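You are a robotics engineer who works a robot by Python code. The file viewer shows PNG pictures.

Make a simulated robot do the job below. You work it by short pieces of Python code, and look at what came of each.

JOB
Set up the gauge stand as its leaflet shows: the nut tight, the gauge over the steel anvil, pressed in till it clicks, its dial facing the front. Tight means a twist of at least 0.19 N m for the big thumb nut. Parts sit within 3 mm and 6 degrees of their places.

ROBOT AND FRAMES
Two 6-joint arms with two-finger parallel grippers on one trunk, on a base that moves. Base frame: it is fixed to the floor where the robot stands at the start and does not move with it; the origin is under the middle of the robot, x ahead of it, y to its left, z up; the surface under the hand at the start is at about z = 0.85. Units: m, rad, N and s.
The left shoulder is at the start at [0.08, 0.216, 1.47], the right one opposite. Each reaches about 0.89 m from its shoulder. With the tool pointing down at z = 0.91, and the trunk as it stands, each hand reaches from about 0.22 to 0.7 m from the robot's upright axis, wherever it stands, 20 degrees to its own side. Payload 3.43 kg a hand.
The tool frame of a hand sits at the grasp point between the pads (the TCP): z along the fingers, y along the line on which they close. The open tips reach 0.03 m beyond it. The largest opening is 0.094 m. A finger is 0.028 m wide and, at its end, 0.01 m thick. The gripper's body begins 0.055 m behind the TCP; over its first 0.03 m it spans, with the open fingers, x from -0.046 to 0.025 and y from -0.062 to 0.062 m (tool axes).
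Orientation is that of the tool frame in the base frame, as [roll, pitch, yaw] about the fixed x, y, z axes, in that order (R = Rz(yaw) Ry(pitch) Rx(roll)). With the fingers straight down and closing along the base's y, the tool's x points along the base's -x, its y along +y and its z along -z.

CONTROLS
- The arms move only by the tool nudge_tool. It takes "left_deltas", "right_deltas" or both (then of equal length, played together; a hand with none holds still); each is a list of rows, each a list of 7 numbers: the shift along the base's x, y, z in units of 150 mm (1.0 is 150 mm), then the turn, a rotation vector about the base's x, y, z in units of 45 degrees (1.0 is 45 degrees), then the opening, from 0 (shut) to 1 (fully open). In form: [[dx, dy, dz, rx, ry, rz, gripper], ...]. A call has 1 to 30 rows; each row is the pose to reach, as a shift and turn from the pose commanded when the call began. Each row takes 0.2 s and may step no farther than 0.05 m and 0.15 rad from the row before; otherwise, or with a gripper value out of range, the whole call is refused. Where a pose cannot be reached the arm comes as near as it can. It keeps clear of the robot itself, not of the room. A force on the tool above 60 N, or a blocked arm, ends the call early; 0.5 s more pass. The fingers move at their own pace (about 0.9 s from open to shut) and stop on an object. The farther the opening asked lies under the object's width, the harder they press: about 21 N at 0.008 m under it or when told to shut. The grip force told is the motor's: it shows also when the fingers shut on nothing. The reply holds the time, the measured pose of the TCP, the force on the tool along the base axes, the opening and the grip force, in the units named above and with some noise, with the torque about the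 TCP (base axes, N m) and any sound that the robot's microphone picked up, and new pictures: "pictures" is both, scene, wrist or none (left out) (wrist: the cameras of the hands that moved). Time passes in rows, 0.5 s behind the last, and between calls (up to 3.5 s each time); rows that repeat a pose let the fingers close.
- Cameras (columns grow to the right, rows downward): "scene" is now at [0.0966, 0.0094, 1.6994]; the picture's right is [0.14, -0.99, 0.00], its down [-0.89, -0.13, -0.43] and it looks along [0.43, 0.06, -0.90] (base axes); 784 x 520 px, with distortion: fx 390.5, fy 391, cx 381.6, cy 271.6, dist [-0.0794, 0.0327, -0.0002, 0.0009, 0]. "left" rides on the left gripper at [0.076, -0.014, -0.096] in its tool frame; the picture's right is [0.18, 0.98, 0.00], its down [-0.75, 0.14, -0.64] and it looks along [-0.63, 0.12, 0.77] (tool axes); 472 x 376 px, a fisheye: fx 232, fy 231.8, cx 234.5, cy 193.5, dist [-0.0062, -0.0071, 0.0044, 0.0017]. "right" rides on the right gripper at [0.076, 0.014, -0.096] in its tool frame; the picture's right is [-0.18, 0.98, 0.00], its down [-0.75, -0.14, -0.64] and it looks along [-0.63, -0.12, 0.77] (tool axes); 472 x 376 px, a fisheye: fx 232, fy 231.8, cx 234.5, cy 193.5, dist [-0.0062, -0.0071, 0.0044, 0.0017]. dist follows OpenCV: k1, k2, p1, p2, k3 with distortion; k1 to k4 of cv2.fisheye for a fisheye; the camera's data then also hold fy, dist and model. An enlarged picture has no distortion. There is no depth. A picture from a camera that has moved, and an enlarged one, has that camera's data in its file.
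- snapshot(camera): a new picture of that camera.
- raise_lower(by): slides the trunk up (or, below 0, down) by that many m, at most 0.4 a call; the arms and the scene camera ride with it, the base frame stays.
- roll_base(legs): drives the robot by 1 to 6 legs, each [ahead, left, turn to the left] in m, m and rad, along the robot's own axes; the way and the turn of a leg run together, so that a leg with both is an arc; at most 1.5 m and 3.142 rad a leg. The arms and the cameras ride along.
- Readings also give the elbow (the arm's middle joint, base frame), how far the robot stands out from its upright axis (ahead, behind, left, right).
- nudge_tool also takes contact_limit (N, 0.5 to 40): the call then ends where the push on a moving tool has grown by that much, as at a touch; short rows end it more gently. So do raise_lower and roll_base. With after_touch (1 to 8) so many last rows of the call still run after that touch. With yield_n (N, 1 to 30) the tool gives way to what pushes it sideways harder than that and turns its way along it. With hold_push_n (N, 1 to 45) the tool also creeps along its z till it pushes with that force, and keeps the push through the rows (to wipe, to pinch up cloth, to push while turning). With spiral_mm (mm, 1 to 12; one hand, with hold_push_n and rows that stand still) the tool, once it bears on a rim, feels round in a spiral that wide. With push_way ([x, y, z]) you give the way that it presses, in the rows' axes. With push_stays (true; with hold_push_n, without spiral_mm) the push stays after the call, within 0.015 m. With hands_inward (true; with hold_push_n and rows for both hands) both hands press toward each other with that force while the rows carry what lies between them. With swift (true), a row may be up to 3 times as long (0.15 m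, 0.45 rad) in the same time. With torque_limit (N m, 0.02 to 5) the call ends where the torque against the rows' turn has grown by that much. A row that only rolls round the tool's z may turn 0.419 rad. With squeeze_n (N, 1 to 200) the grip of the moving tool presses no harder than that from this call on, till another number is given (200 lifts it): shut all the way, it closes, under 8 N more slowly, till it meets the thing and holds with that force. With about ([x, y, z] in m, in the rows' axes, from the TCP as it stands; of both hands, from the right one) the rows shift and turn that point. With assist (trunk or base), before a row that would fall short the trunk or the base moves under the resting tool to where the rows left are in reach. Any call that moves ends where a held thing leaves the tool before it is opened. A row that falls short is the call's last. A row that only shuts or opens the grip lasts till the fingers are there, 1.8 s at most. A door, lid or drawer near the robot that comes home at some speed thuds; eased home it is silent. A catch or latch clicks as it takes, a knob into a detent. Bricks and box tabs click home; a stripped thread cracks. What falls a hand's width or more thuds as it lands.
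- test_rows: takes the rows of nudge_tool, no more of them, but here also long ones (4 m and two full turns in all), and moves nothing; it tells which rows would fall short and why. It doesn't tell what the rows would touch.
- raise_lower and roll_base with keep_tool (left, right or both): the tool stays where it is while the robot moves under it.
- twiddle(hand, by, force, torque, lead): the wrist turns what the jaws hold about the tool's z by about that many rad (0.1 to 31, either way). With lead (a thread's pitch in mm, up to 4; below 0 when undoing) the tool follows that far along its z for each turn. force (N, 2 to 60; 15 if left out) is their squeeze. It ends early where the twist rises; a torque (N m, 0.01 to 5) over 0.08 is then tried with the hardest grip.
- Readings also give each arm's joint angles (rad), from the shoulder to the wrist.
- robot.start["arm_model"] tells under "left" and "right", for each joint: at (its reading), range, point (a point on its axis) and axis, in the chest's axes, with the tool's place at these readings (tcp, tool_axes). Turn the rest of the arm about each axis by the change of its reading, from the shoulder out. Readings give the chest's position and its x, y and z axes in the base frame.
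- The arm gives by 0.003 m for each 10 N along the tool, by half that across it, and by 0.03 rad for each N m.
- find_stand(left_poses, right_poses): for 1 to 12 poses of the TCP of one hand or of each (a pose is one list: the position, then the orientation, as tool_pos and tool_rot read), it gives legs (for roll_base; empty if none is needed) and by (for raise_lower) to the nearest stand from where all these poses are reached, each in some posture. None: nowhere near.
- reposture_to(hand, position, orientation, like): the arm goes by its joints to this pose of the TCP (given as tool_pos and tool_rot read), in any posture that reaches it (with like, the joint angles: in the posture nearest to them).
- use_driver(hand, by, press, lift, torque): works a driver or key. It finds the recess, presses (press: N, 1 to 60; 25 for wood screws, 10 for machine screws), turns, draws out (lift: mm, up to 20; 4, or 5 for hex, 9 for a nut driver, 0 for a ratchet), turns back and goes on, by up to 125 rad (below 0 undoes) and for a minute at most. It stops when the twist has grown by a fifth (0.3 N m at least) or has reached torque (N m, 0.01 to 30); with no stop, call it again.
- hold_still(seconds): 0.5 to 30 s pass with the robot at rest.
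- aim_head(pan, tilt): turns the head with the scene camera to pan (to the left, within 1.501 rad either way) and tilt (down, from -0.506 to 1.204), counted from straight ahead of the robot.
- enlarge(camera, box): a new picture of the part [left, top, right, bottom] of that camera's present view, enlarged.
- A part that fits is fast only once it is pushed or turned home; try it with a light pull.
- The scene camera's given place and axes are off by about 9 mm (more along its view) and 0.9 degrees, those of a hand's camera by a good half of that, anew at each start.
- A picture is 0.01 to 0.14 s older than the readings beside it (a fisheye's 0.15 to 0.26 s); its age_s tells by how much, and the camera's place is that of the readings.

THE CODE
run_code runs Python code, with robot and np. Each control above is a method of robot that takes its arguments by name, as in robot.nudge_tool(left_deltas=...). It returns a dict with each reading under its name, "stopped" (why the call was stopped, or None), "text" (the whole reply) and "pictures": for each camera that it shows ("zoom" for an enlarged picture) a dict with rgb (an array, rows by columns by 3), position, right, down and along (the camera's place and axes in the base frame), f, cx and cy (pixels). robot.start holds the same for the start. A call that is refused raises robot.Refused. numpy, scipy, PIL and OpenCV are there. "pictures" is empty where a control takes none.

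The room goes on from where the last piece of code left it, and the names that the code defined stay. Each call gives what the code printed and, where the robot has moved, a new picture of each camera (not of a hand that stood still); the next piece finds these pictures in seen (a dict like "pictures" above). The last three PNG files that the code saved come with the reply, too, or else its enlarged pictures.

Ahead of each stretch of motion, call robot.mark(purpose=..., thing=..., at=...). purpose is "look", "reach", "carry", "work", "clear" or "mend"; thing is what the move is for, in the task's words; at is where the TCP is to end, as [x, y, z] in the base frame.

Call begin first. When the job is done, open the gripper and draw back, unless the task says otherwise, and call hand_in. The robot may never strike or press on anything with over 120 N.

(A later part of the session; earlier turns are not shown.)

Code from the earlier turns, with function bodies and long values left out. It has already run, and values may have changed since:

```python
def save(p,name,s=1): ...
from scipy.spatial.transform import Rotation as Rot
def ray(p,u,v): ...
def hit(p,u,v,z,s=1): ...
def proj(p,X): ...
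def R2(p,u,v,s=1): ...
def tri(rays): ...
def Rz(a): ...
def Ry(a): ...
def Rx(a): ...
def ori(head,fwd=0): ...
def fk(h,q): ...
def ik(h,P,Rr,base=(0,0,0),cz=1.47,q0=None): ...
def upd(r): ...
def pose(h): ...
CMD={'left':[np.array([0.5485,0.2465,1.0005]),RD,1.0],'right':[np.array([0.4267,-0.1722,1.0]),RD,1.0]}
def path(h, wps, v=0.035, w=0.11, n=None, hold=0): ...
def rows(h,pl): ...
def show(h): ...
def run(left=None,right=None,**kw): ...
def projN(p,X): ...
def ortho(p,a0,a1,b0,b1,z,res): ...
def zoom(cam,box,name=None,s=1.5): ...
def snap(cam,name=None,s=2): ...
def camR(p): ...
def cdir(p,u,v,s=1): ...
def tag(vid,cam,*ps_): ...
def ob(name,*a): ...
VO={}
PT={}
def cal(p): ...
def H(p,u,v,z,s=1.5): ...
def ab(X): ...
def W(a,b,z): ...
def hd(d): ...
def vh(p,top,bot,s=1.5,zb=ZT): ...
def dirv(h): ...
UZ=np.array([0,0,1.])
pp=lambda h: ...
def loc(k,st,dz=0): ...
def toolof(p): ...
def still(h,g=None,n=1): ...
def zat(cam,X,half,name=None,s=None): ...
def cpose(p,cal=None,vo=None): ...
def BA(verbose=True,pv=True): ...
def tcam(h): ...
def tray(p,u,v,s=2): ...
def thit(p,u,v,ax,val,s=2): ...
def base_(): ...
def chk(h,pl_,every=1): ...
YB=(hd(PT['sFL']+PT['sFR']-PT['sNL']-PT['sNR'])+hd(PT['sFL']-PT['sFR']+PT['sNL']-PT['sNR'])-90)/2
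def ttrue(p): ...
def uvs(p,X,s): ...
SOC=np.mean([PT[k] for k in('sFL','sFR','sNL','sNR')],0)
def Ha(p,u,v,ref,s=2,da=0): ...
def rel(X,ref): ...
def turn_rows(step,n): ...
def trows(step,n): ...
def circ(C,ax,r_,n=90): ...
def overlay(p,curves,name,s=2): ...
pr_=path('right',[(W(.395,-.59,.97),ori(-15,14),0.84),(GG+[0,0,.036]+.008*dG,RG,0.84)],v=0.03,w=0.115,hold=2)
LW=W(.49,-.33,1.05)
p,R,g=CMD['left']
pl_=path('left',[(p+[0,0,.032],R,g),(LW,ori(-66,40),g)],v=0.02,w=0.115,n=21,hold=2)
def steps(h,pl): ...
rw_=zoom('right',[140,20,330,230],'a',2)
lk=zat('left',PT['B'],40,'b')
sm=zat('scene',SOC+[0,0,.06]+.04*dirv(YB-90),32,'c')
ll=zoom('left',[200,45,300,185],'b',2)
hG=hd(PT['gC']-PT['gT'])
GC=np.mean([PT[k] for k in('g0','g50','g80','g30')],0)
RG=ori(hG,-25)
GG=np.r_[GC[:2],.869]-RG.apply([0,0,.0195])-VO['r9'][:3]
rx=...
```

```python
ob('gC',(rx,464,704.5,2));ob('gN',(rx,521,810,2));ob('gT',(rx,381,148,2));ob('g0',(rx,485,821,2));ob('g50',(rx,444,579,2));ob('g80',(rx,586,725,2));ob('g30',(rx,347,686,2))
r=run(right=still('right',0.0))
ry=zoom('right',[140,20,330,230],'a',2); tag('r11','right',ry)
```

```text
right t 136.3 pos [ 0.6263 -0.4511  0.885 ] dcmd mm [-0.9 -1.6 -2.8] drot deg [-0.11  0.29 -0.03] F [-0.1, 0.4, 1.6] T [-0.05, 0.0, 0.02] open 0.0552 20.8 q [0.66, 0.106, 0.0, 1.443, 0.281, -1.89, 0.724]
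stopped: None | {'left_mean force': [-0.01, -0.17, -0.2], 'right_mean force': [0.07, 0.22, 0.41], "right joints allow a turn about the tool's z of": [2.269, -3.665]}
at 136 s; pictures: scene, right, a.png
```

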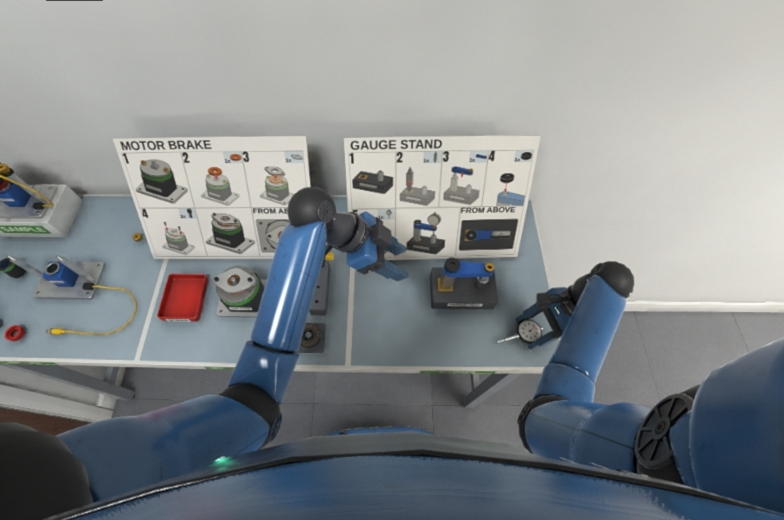

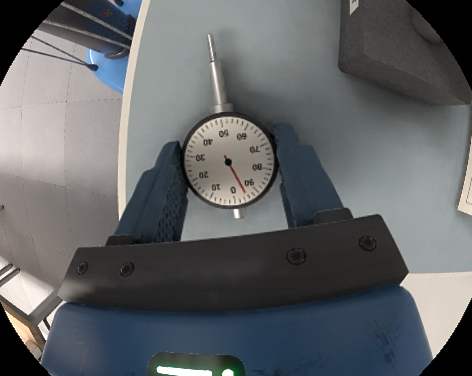

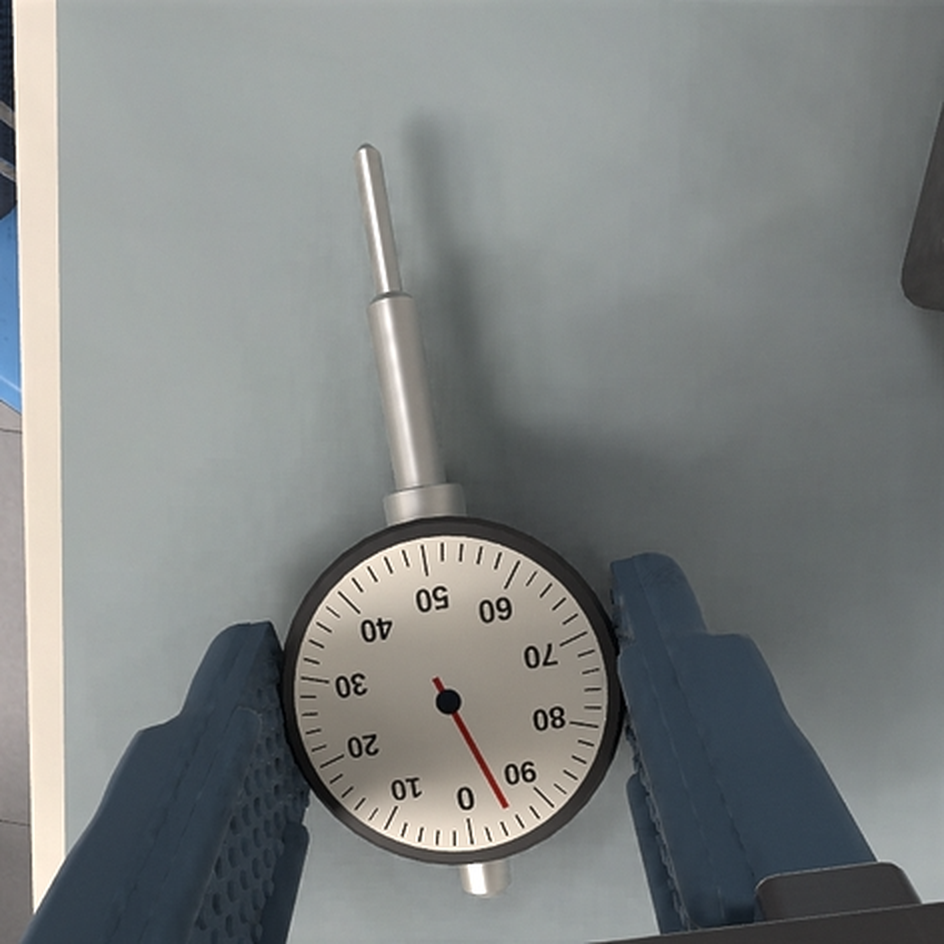

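```python
ob('sNL',(ll,384,322,2),(sm,235,621,1.5));ob('sFL',(ll,542,358,2),(sm,223,462,1.5));ob('sNR',(ll,356,420,2),(sm,412,623,1.5));ob('B',(lk,469,493,2),(sm,861,328,1.5));ob('gC',(ll,36,611,2));ob('gfr',(ll,587,687,2))
BA(('B','anv','gC','gT'),('r10','l16')); BU=PT['B'].copy();print(rel(BU,PT['anv']))
VO['r11']=VO['r10'].copy(); tp,tR=ttrue(ry)
zc=PT['gC'][2]; zt_=PT['gT'][2]
Cw=H(ry,448,701,zc,2); Tw=H(ry,366,143,zt_,2); h_=hd(Cw-Tw); print(h_,np.linalg.norm((Cw-Tw)[:2]))
# gauge frame: z up along the stem, -x out of the dial; origin at the tip
Rg=Rot.from_matrix(np.array([-UZ,dirv(h_+90),dirv(h_)]).T)
RgT=tR.inv()*Rg; TT=tR.inv().apply(Tw-tp); print(TT,tR.inv().apply(Cw-tp))
RGI=Rz(YB)*RgT.inv(); print(np.degrees((RGI*ori(YB,65).inv()).as_rotvec()))
PGI=BU-RGI.apply(TT); print(PGI,ab(PGI))
p,R,g=CMD['right']
pr_=path('right',[(p+[0,0,.04],ori(hG+2,-20),0),(W(.425,-.61,1.025),ori(-18,22),0),(W(.455,-.56,1.084),ori(10,54),0),(PGI+[0,0,.013],RGI,0)],v=0.03,w=0.105,hold=2)
chk('right',pr_,4);print(steps('right',pr_))
print(np.array([ab(a+b.apply(TT)) for a,b,c in pr_]))
```

```text
cost 92.08921095903862 odo [0.0005 0.0007 0.0004] finger [0.0138 0.001  0.0301]
scene [ 1.5 -4.1 -3.4] [0.57 0.66 0.12] sd [1.  1.3 0.9] [0.08 0.07 0.06]
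left [ 0.8 -3.2  0. ] [ 0.11  0.22 -0.03] sd [0.3 0.4 0.6] [0.1  0.09 0.06]
right [2.9 2.6 6.3] [-0.35  0.03 -0.09] sd [0.2 0.4 0.4] [0.13 0.08 0.06]
l16 [-0.2  0.5 -0.5  0.4  0.2 -0. ]
r10 [-0.5  0.2  0.4  0.   0.2  0.2]
B [ 0.677  -0.3055  0.9831] [0.4 0.3 0.5] [0.3 1.  0.2 0.8]
anv [ 0.679  -0.3043  0.9349] [0.6 0.4 0.6] [1.1 0.8 1.1]
gC [ 0.6233 -0.4432  0.8729] [0.4 0.4 0.6] [0.7 0.9 0.3 0.3 0.2 0.3 0.7]
gT [ 0.5725 -0.3801  0.8618] [0.4 0.4 0.6] [0.3 1.7 0.1 0.9 0.6]
gTL [0.7833 0.0704 1.1094] [17.4  1.8 15.1] [0.8 0.6 0.4]
[-2.3  -0.38 48.12]
-51.562278790824195 0.0812608833038041
[0.0712 0.0006 0.0594] [ 0.0023 -0.0001  0.0149]
[-0.458  -0.0711 -0.2993]
[ 0.6549 -0.314   1.0727] [ 0.4878 -0.5382  1.0727]
1 [ 0.4109 -0.6532  0.8922] [ 0.65  0.1   1.48  0.28 -1.9   0.73] 0.0000
5 [ 0.4117 -0.6503  0.9558] [ 0.57  0.02  1.82  0.15 -1.99  0.71] 0.0000
9 [ 0.4179 -0.6299  0.9979] [ 0.38 -0.11  2.1  -0.06 -1.87  0.57] 0.0000
13 [ 0.4272 -0.605   1.0332] [ 0.2  -0.25  2.28 -0.21 -1.63  0.45] 0.0000
17 [ 0.442  -0.5789  1.0724] [ 0.12 -0.4   2.4  -0.22 -1.27  0.31] 0.0000
21 [ 0.4701 -0.5482  1.0853] [ 0.13 -0.48  2.34 -0.05 -0.82  0.05] 0.0000
25 [ 0.4878 -0.5382  1.0857] [ 0.16 -0.46  2.28  0.11 -0.69 -0.13] 0.0000
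26 [ 0.4878 -0.5382  1.0857] [ 0.16 -0.46  2.28  0.11 -0.69 -0.13] 0.0000
every row is in reach
(np.float64(0.01932698559645718), 0.11177483743675833)
[[ 0.3855 -0.5674  0.8677]
 [ 0.3849 -0.5683  0.8789]
 [ 0.3837 -0.57    0.8944]
 [ 0.3822 -0.5723  0.9049]
 [ 0.3807 -0.5741  0.9131]
 [ 0.3795 -0.5755  0.919 ]
 [ 0.3789 -0.5768  0.9234]
 [ 0.3792 -0.578   0.9268]
 [ 0.3805 -0.5791  0.93  ]
 [ 0.383  -0.5801  0.9333]
 [ 0.3866 -0.5809  0.9373]
 [ 0.3912 -0.5813  0.9424]
 [ 0.397  -0.5812  0.9489]
 [ 0.4041 -0.5805  0.9565]
 [ 0.4126 -0.579   0.9647]
 [ 0.4222 -0.5767  0.9728]
 [ 0.4327 -0.5734  0.9803]
 [ 0.444  -0.569   0.9864]
 [ 0.4557 -0.5636  0.9905]
 [ 0.4687 -0.5571  0.9923]
 [ 0.4857 -0.5498  0.9939]
 [ 0.4999 -0.5438  0.9951]
 [ 0.5085 -0.5399  0.9958]
 [ 0.5114 -0.5386  0.9961]
 [ 0.5114 -0.5386  0.9961]
 [ 0.5114 -0.5386  0.9961]]
at 136 s; pictures: scene
```

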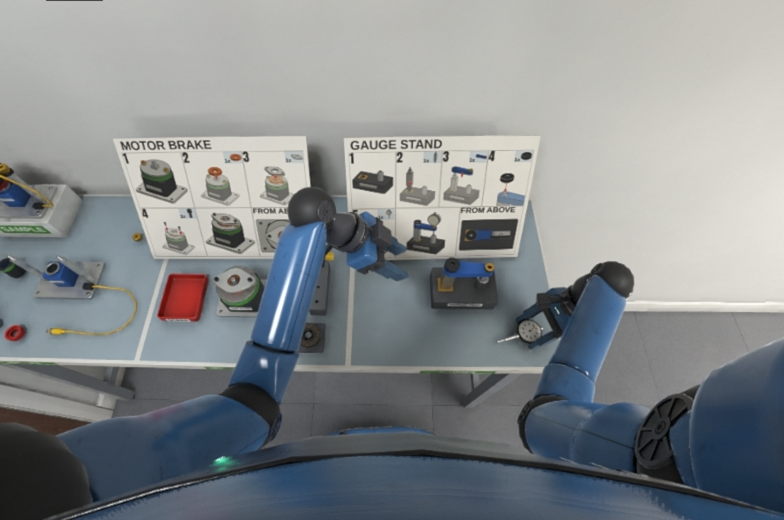

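```python
robot.mark(purpose='carry',thing='the gauge, into the bush over the anvil',at=[float(x) for x in PGI-[0,0,.049]])
r=run(right=pr_)
rz=zoom('right',[140,20,330,230],'a',2); rz2=zoom('right',[165,0,255,85],'b',2); tag('r12','right',rz,rz2)
lm=zat('left',BU+[0,0,.04],50,'c'); tag('l16','left',lm)
```

```text
right t 141.6 pos [ 0.6565 -0.3151  1.0821] dcmd mm [ 1.6 -1.1 -3.6] drot deg [ 0.03  0.11 -0.09] F [0.2, 0.7, -2.2] T [0.0, 0.04, -0.03] open 0.0552 21.1 q [0.164, -0.452, 0.0, 2.269, 0.127, -0.689, -0.145]
stopped: None | {'left_mean force': [0.13, -0.05, 0.18], 'right_mean force': [0.2, 0.25, -1.37], "right joints allow a turn about the tool's z of": [3.142, -2.793]}
at 142 s; pictures: scene, right, a.png, b.png, c.png
```

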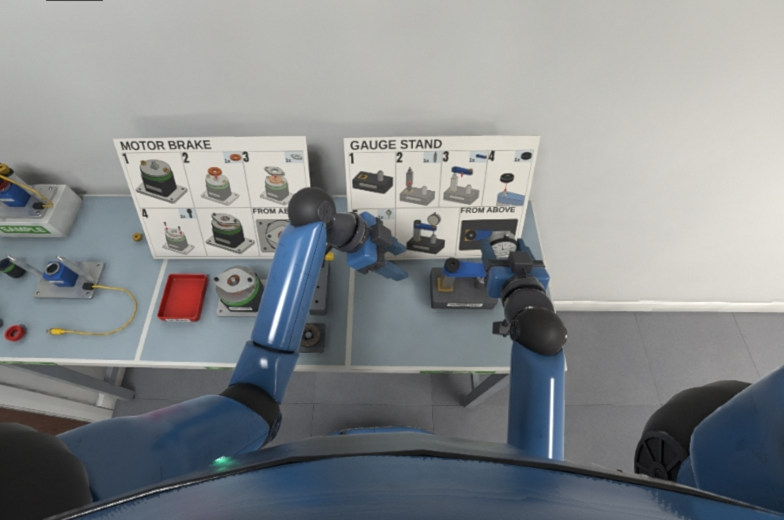

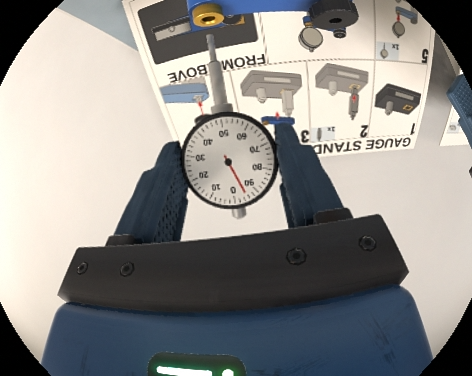

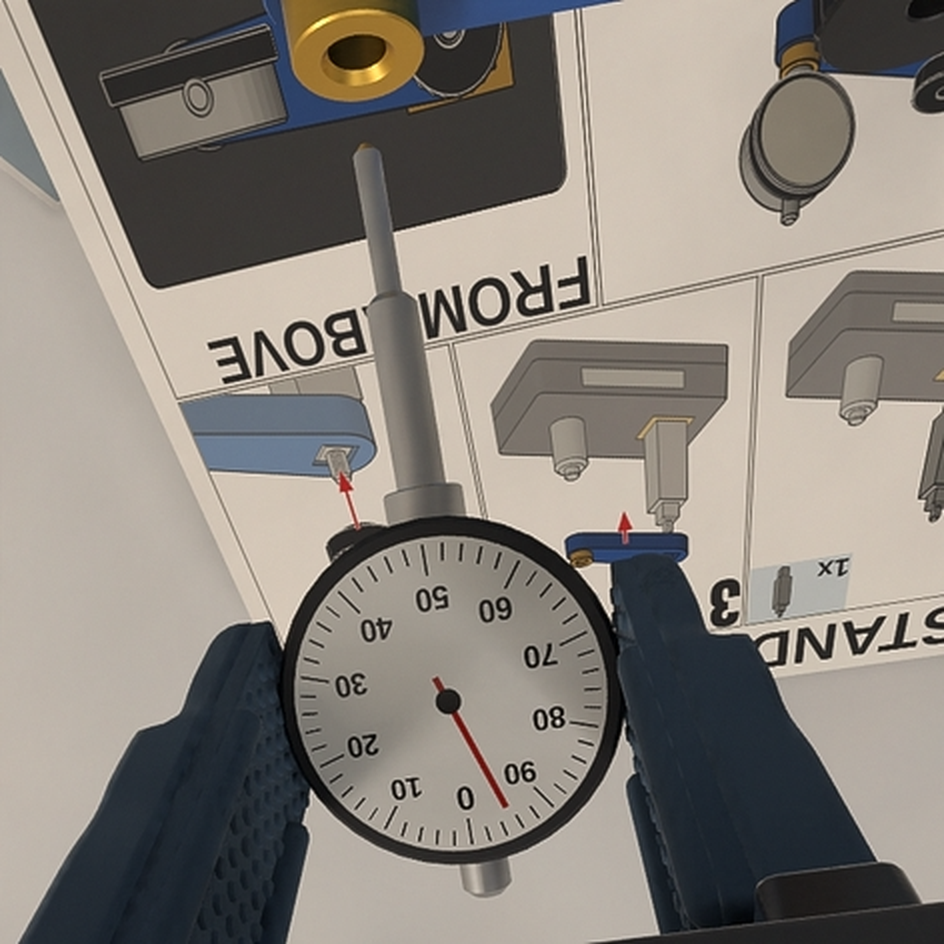

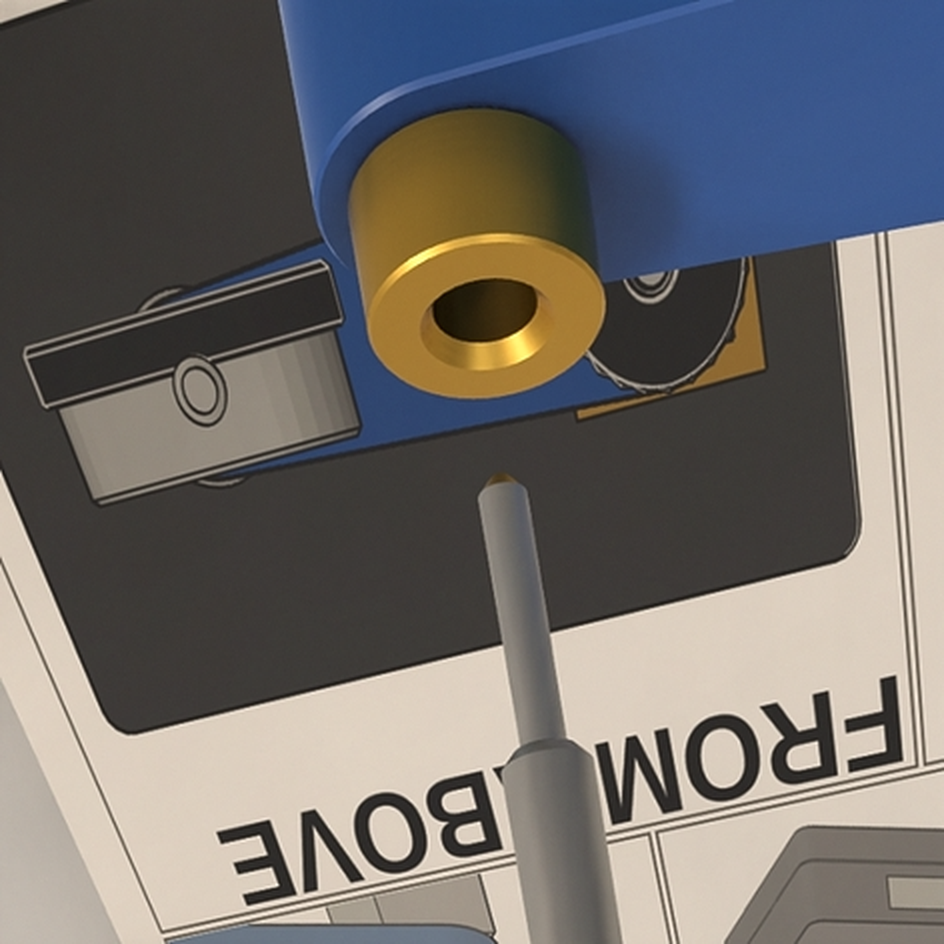

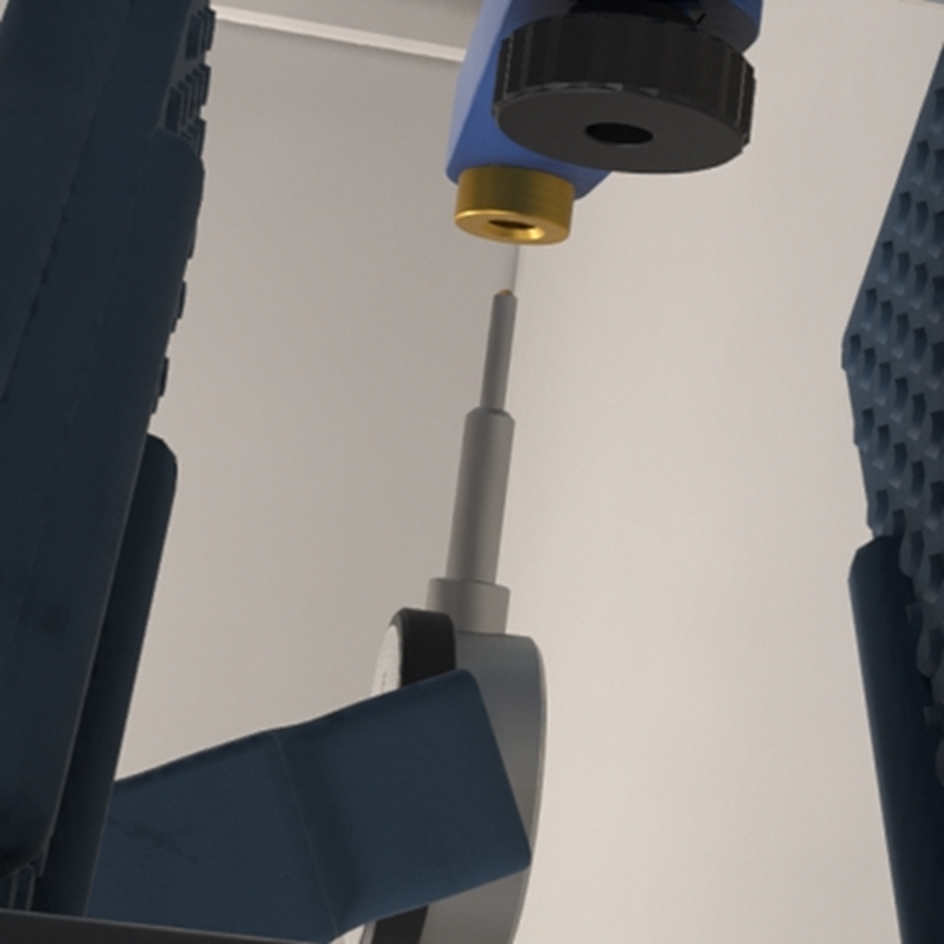

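```python
def T2(a,b): return tri([R2(cal(a[0]),a[1],a[2],2),R2(cal(b[0]),b[1],b[2],2)])
Bn,e=T2((rz2,487,322),(lm,513,226));print(rel(Bn,BU),e)
for n,a,b in (('tip',(rz2,501,475),(lm,505.5,290)),('step',(rz2,546,757),(lm,490,416)),('collar',(rz,423,490),(lm,469.5,584))):
    X,e=T2(a,b);print(n,rel(X,Bn),e)
```

```text
[ 0.4  -0.63 -1.05] [0.38, 0.38]
tip [ 0.13 -0.91 10.43] [0.21, 0.21]
step [ 0.15 -1.01 31.24] [0.03, 0.03]
collar [ 0.25 -0.78 58.58] [0.1, 0.1]
at 142 s; pictures: none, as the robot has not moved
```

```python
G0=pose('right')[0].copy()
p,R,g=CMD['right']; p=p+.0007*dirv(YB+90)
r=run(right=path('right',[(p-[0,0,.012],R,0),(p-[0,0,.058],R,0)],n=16),contact_limit=6)
print(rel(pose('right')[0],G0))
rz=zoom('right',[140,20,330,230],'a',2); tag('r13','right',rz)
lm=zat('left',BU+[0,0,.015],50,'c'); tag('l16','left',lm)
```

```text
right t 145.2 pos [ 0.6556 -0.3127  1.025 ] dcmd mm [ 0.9  0.6 -2.7] drot deg [ 0.05  0.06 -0.14] F [0.8, -0.2, -0.6] T [0.02, 0.0, 0.0] open 0.0552 20.6 q [0.161, -0.457, 0.0, 2.091, 0.159, -0.506, -0.182]
stopped: None | {"right joints allow a turn about the tool's z of": [3.142, -2.793]}
[  0.05   2.56 -57.1 ]
at 145 s; pictures: scene, right, a.png, c.png
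```

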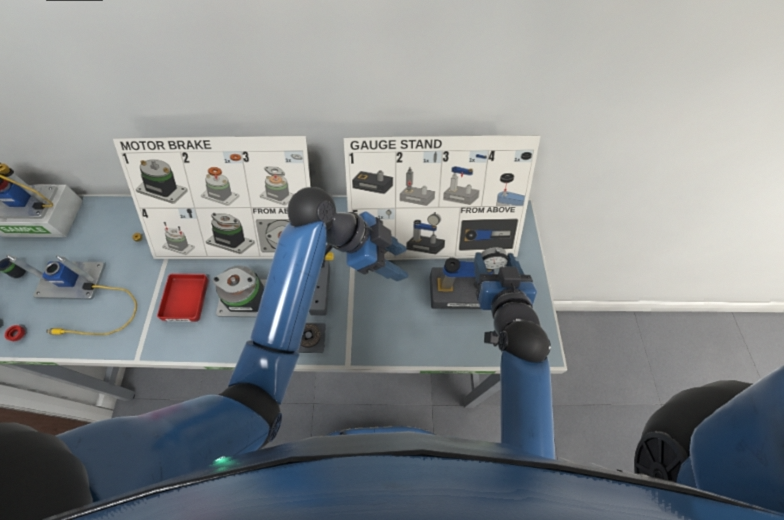

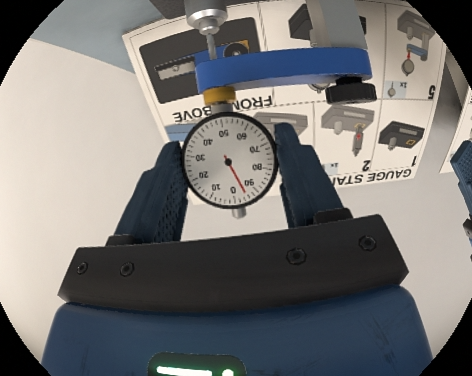

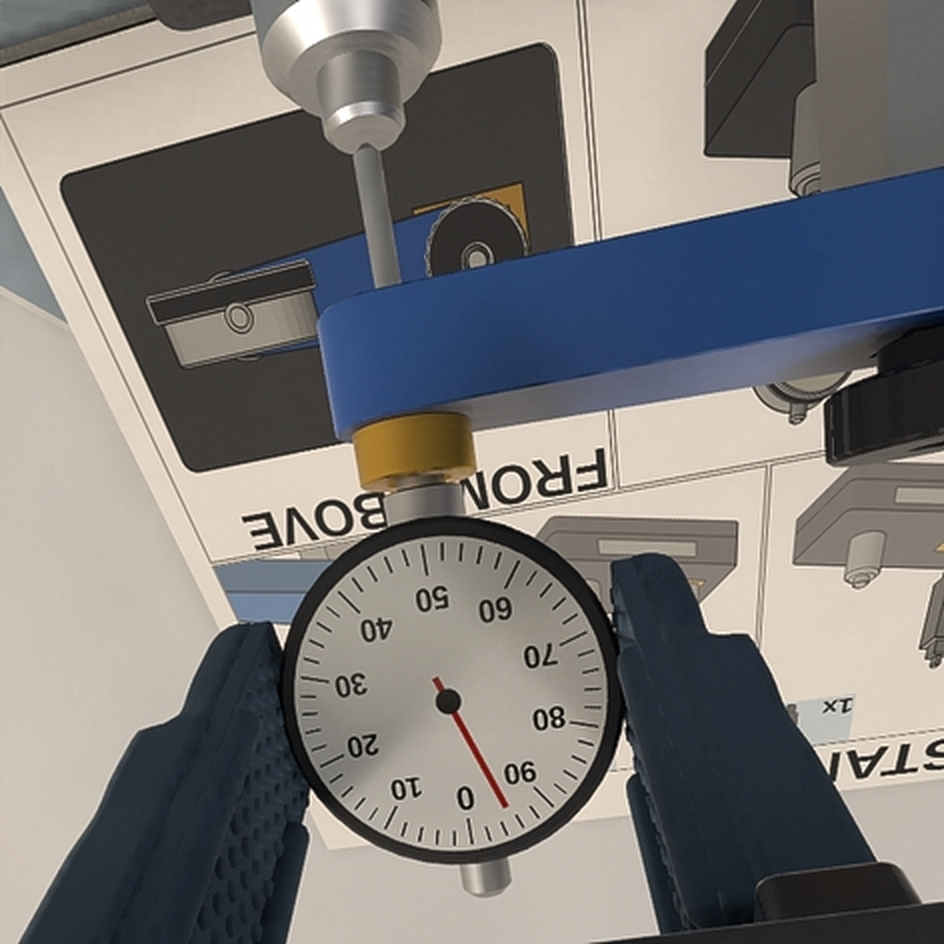

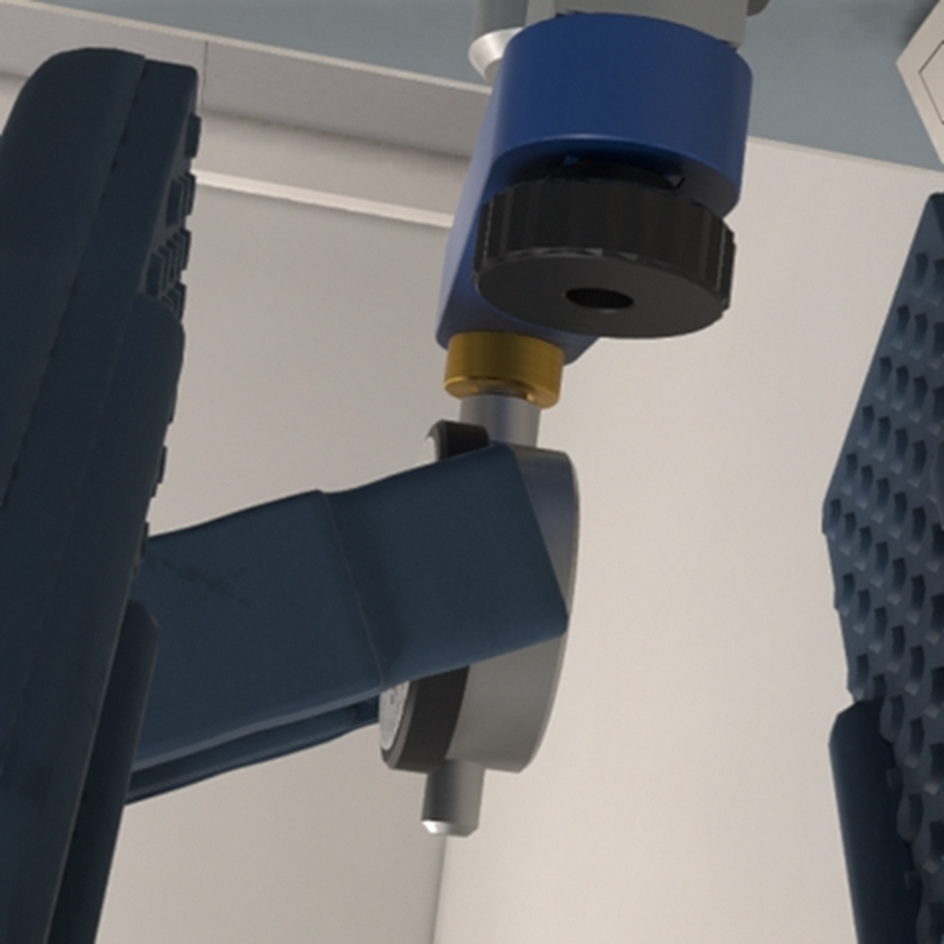

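```python
p,R,g=CMD['right']; G1=pose('right')[0].copy()
robot.mark(purpose='work',thing='the gauge: press it in till it clicks',at=[float(x) for x in G1-[0,0,.003]])
r=run(right=[(p-[0,0,.001*k]+min(k,2)*.0006*dirv(YB),R,0) for k in range(1,9)],contact_limit=15)
print(rel(pose('right')[0],G1)); print(r['text'][-400:])
rz=zoom('right',[160,10,280,140],'a',2); tag('r14','right',rz)
lm=zat('left',BU+[0,0,.015],50,'c'); tag('l16','left',lm)
```

```text
right t 147.0 pos [ 0.6569 -0.3138  1.0232] dcmd mm [ 1.1 -0.9  3.5] drot deg [ 0.51 -0.74 -0.17] F [0.2, -2.0, 11.7] T [0.13, -0.1, -0.01] open 0.0552 20.4 q [0.162, -0.454, 0.0, 2.075, 0.168, -0.482, -0.19]
stopped: None | {"right joints allow a turn about the tool's z of": [3.142, -2.793]}
[ 0.8 -1.5 -1.8]

right_elbow: [0.1799, -0.4695, 1.1308]
right joints allow a turn about the tool's z of: [3.142, -2.793]
trunk travel left (down, up): [-0.802, 0.038]
robot x, y, heading: [0.1297, -0.2754, 0.444]
stands out: [0.523, 0.385, 0.371, 0.376]
chest position: [0.1317, -0.2758, 1.4706]
chest axes: [[0.9024, 0.4309, 0.001], [-0.4309, 0.9024, -0.0001], [-0.0009, -0.0004, 1.0]]
head pan, tilt: [-0.049, 1.1]
at 147 s; pictures: scene, a.png, c.png
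```

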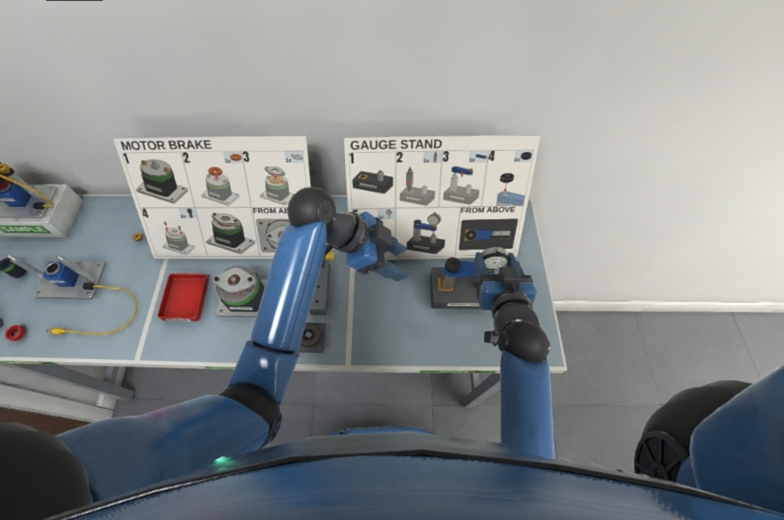

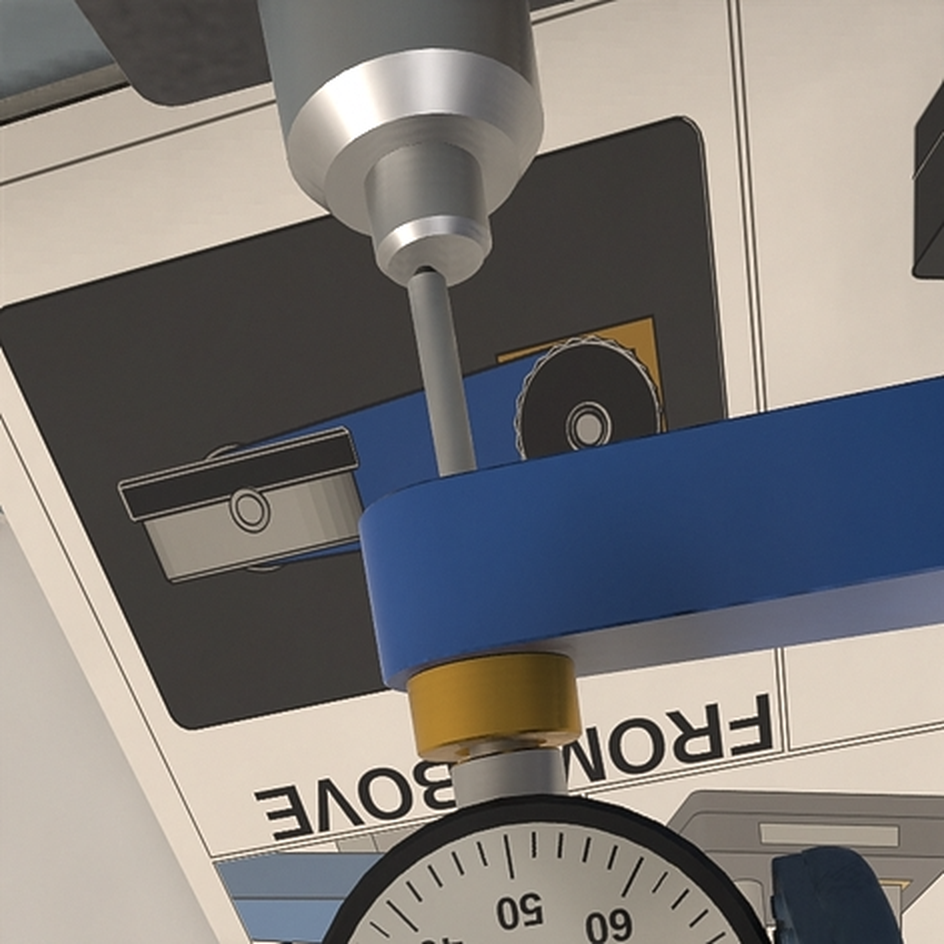

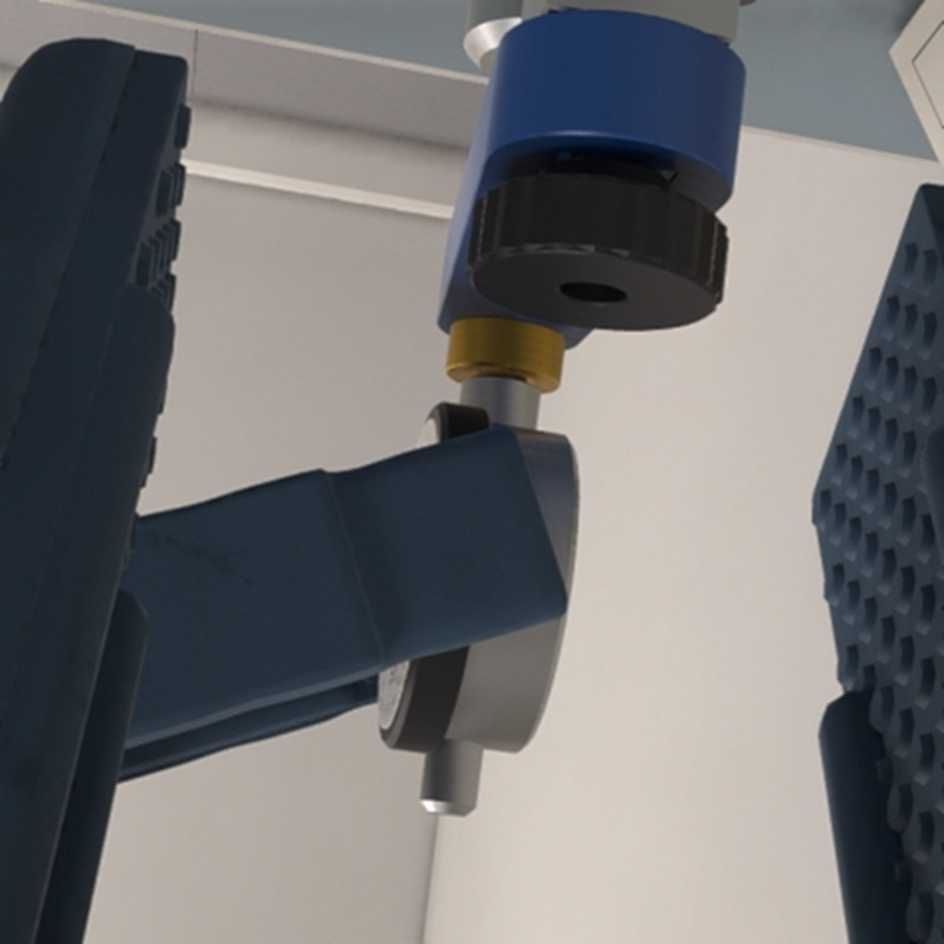

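```python
p,R,g=CMD['right']
r=run(right=[(p-[0,0,.001*k],R,0) for k in range(1,6)],contact_limit=14)
print(rel(pose('right')[0],G1)); print(r['text'][-200:])
rz=zoom('right',[160,10,280,140],'a',2); tag('r14','right',rz)
lm=zat('left',BU+[0,0,.015],50,'c'); tag('l16','left',lm)
```

```text
right t 148.5 pos [ 0.6577 -0.3152  1.0239] dcmd mm [ 1.9 -2.3  9.2] drot deg [ 0.55 -1.65 -0.27] F [1.7, -3.4, 19.4] T [0.09, -0.33, -0.09] open 0.0552 20.5 q [0.161, -0.457, 0.0, 2.066, 0.169, -0.456, -0.194]
stopped: None | {"right joints allow a turn about the tool's z of": [3.142, -2.793]}
[ 1.03 -3.1  -1.1 ]
ands out: [0.522, 0.385, 0.371, 0.376]
chest position: [0.1313, -0.2753, 1.4713]
chest axes: [[0.9024, 0.431, 0.0016], [-0.431, 0.9024, -0.0004], [-0.0016, -0.0004, 1.0]]
head pan, tilt: [-0.049, 1.1]
at 149 s; pictures: scene, a.png, c.png
```

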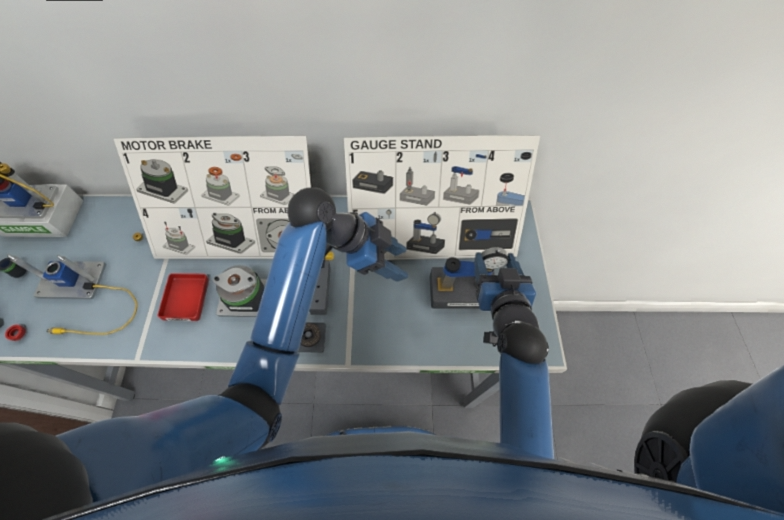

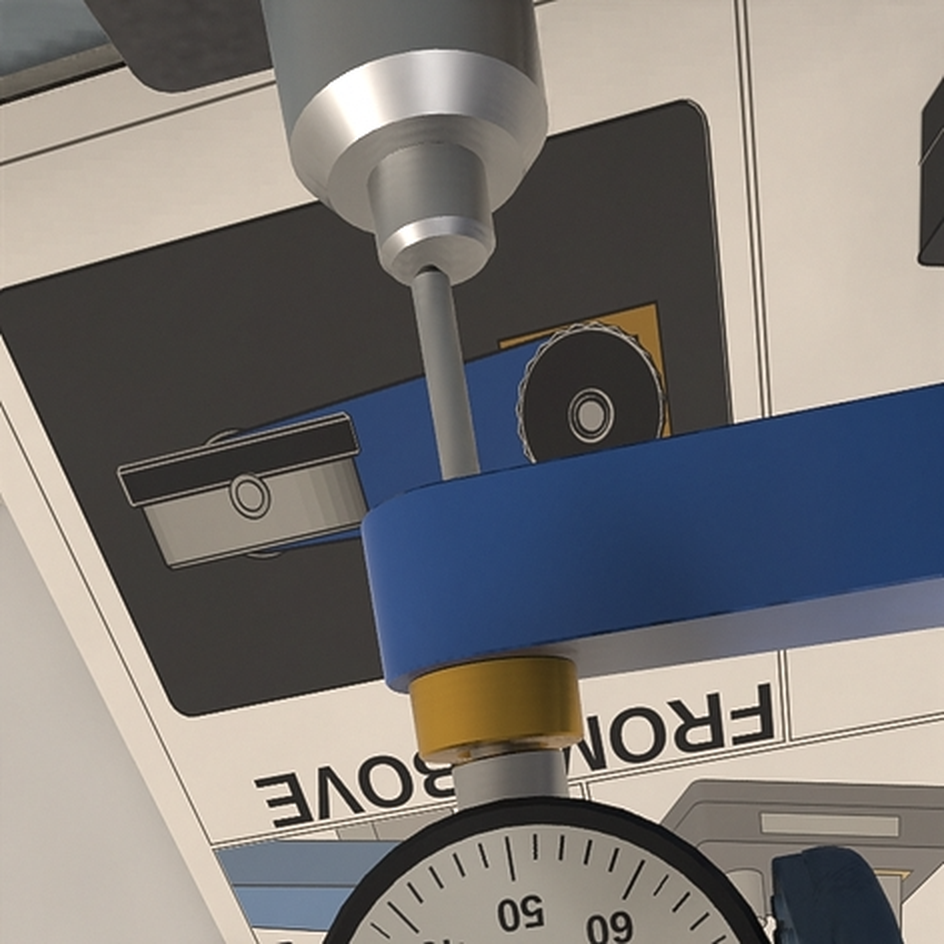

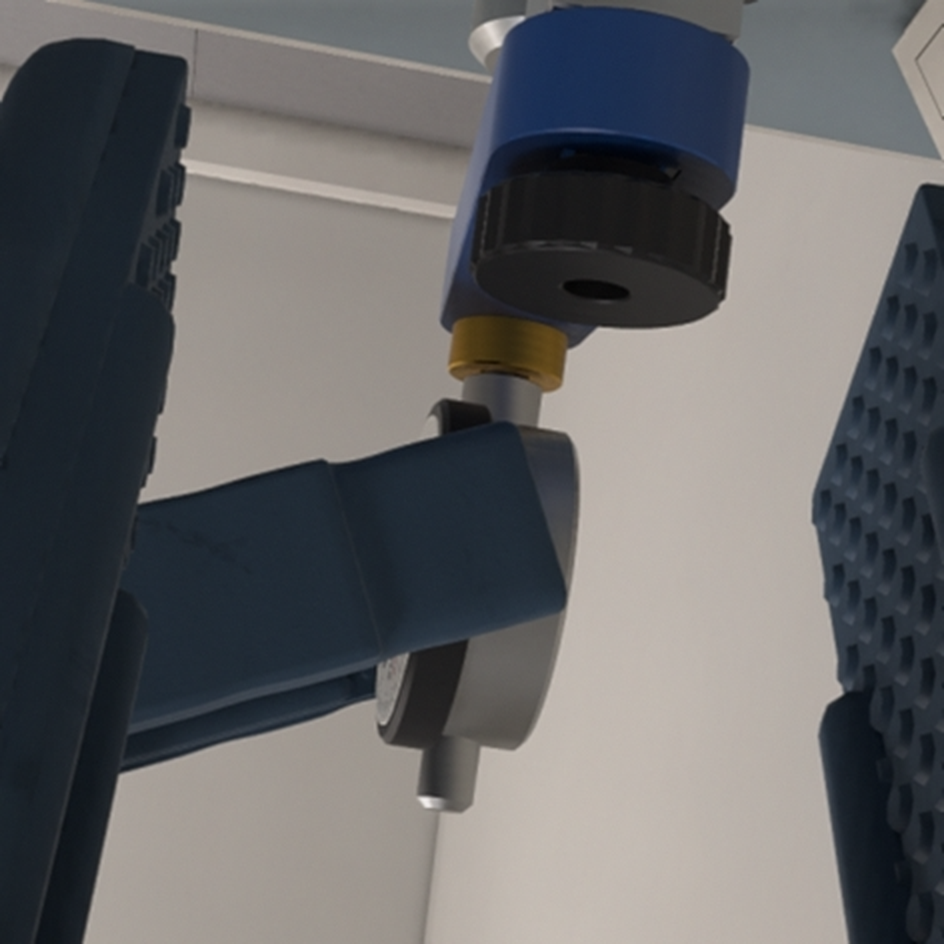

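```python
t1=zoom('right',[190,10,230,50],'a',2); t2=zoom('right',[198,82,242,126],'b',2); tag('r14','right',t1,t2)
t3=zoom('right',[290,0,390,110],'c',2); tag('r14','right',t3)
print(r['text'])
```

```text
t: 148.5
left_tool_pos: [0.5777, -0.1214, 1.0523]
left_tool_rot: [3.138, 0.693, 1.991]
left_force: [-0.1, -0.1, 0.1]
left_torque: [-0.02, 0.0, 0.01]
left_opening: 0.0473
left_gripper_force: 0.1
left_joint angles: [-0.337, 0.197, 0.0, 1.766, 0.658, -1.681, -1.087]
left_elbow: [0.2215, -0.0332, 1.125]
right_tool_pos: [0.6577, -0.3152, 1.0239]
right_tool_rot: [-3.118, 1.163, -2.751]
right_force: [1.7, -3.4, 19.4]
right_torque: [0.09, -0.33, -0.09]
right_opening: 0.0552
right_gripper_force: 20.5
right_joint angles: [0.161, -0.457, 0.0, 2.066, 0.169, -0.456, -0.194]
right_elbow: [0.1765, -0.4766, 1.1281]
right joints allow a turn about the tool's z of: [3.142, -2.793]
trunk travel left (down, up): [-0.802, 0.038]
robot x, y, heading: [0.1297, -0.2754, 0.444]
stands out: [0.522, 0.385, 0.371, 0.376]
chest position: [0.1313, -0.2753, 1.4713]
chest axes: [[0.9024, 0.431, 0.0016], [-0.431, 0.9024, -0.0004], [-0.0016, -0.0004, 1.0]]
head pan, tilt: [-0.049, 1.1]
at 149 s; pictures: a.png, b.png, c.png
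```

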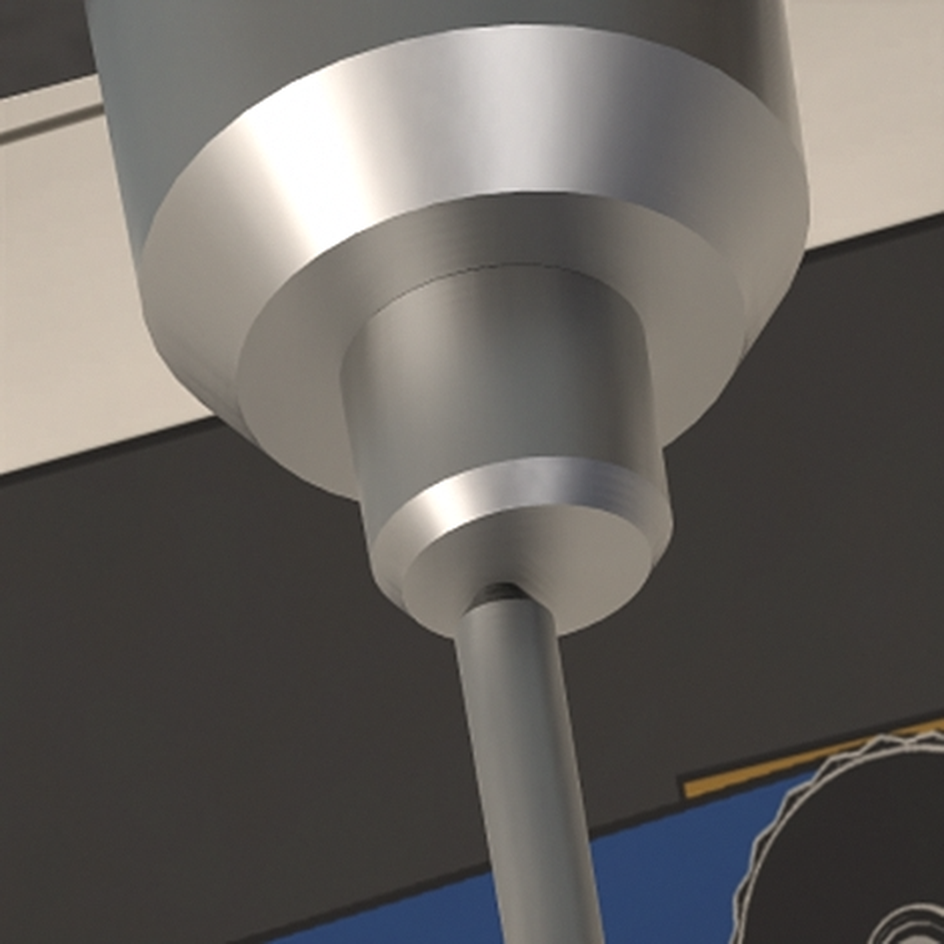

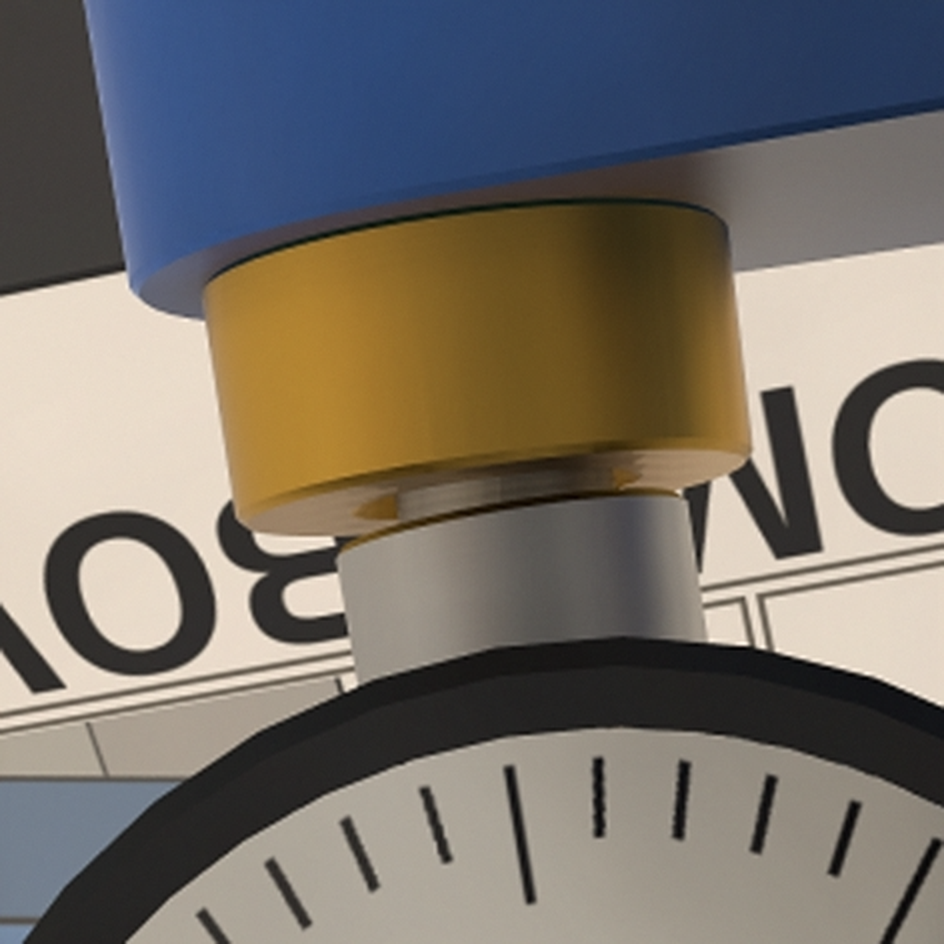

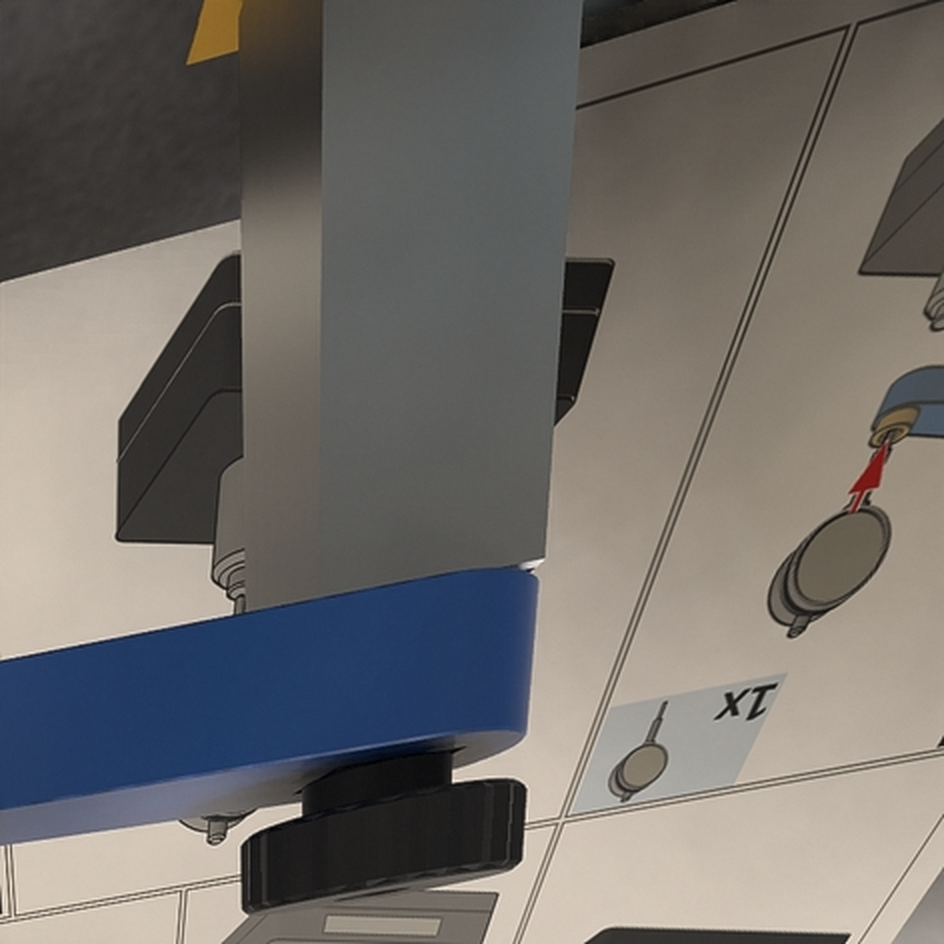

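```python
ll2=zoom('left',[200,45,300,185],'a',2); tag('l17','left',ll2,lm)
sm2=zat('scene',SOC+[0,0,.06]+.04*dirv(YB-90),32,'b'); tag('s3','scene',sm2)
for n in ('sNL','sFL','sNR','gfr'): print(n,uvs(ll2,PT[n],2),uvs(sm2,PT[n],1.5),uvs(sm,PT[n],1.5))
```

```text
sNL [392.316  320.4877] [234.3984 615.8897] [234.7688 620.4655]
sFL [549.1943 357.631 ] [224.3694 457.2676] [224.7708 461.3691]
sNR [362.1368 418.5248] [411.2129 618.3219] [411.8853 622.8812]
gfr [591.0603 687.0765] [1164.5208  172.8206] [1166.7547  175.4878]
at 149 s; pictures: a.png, b.png
```

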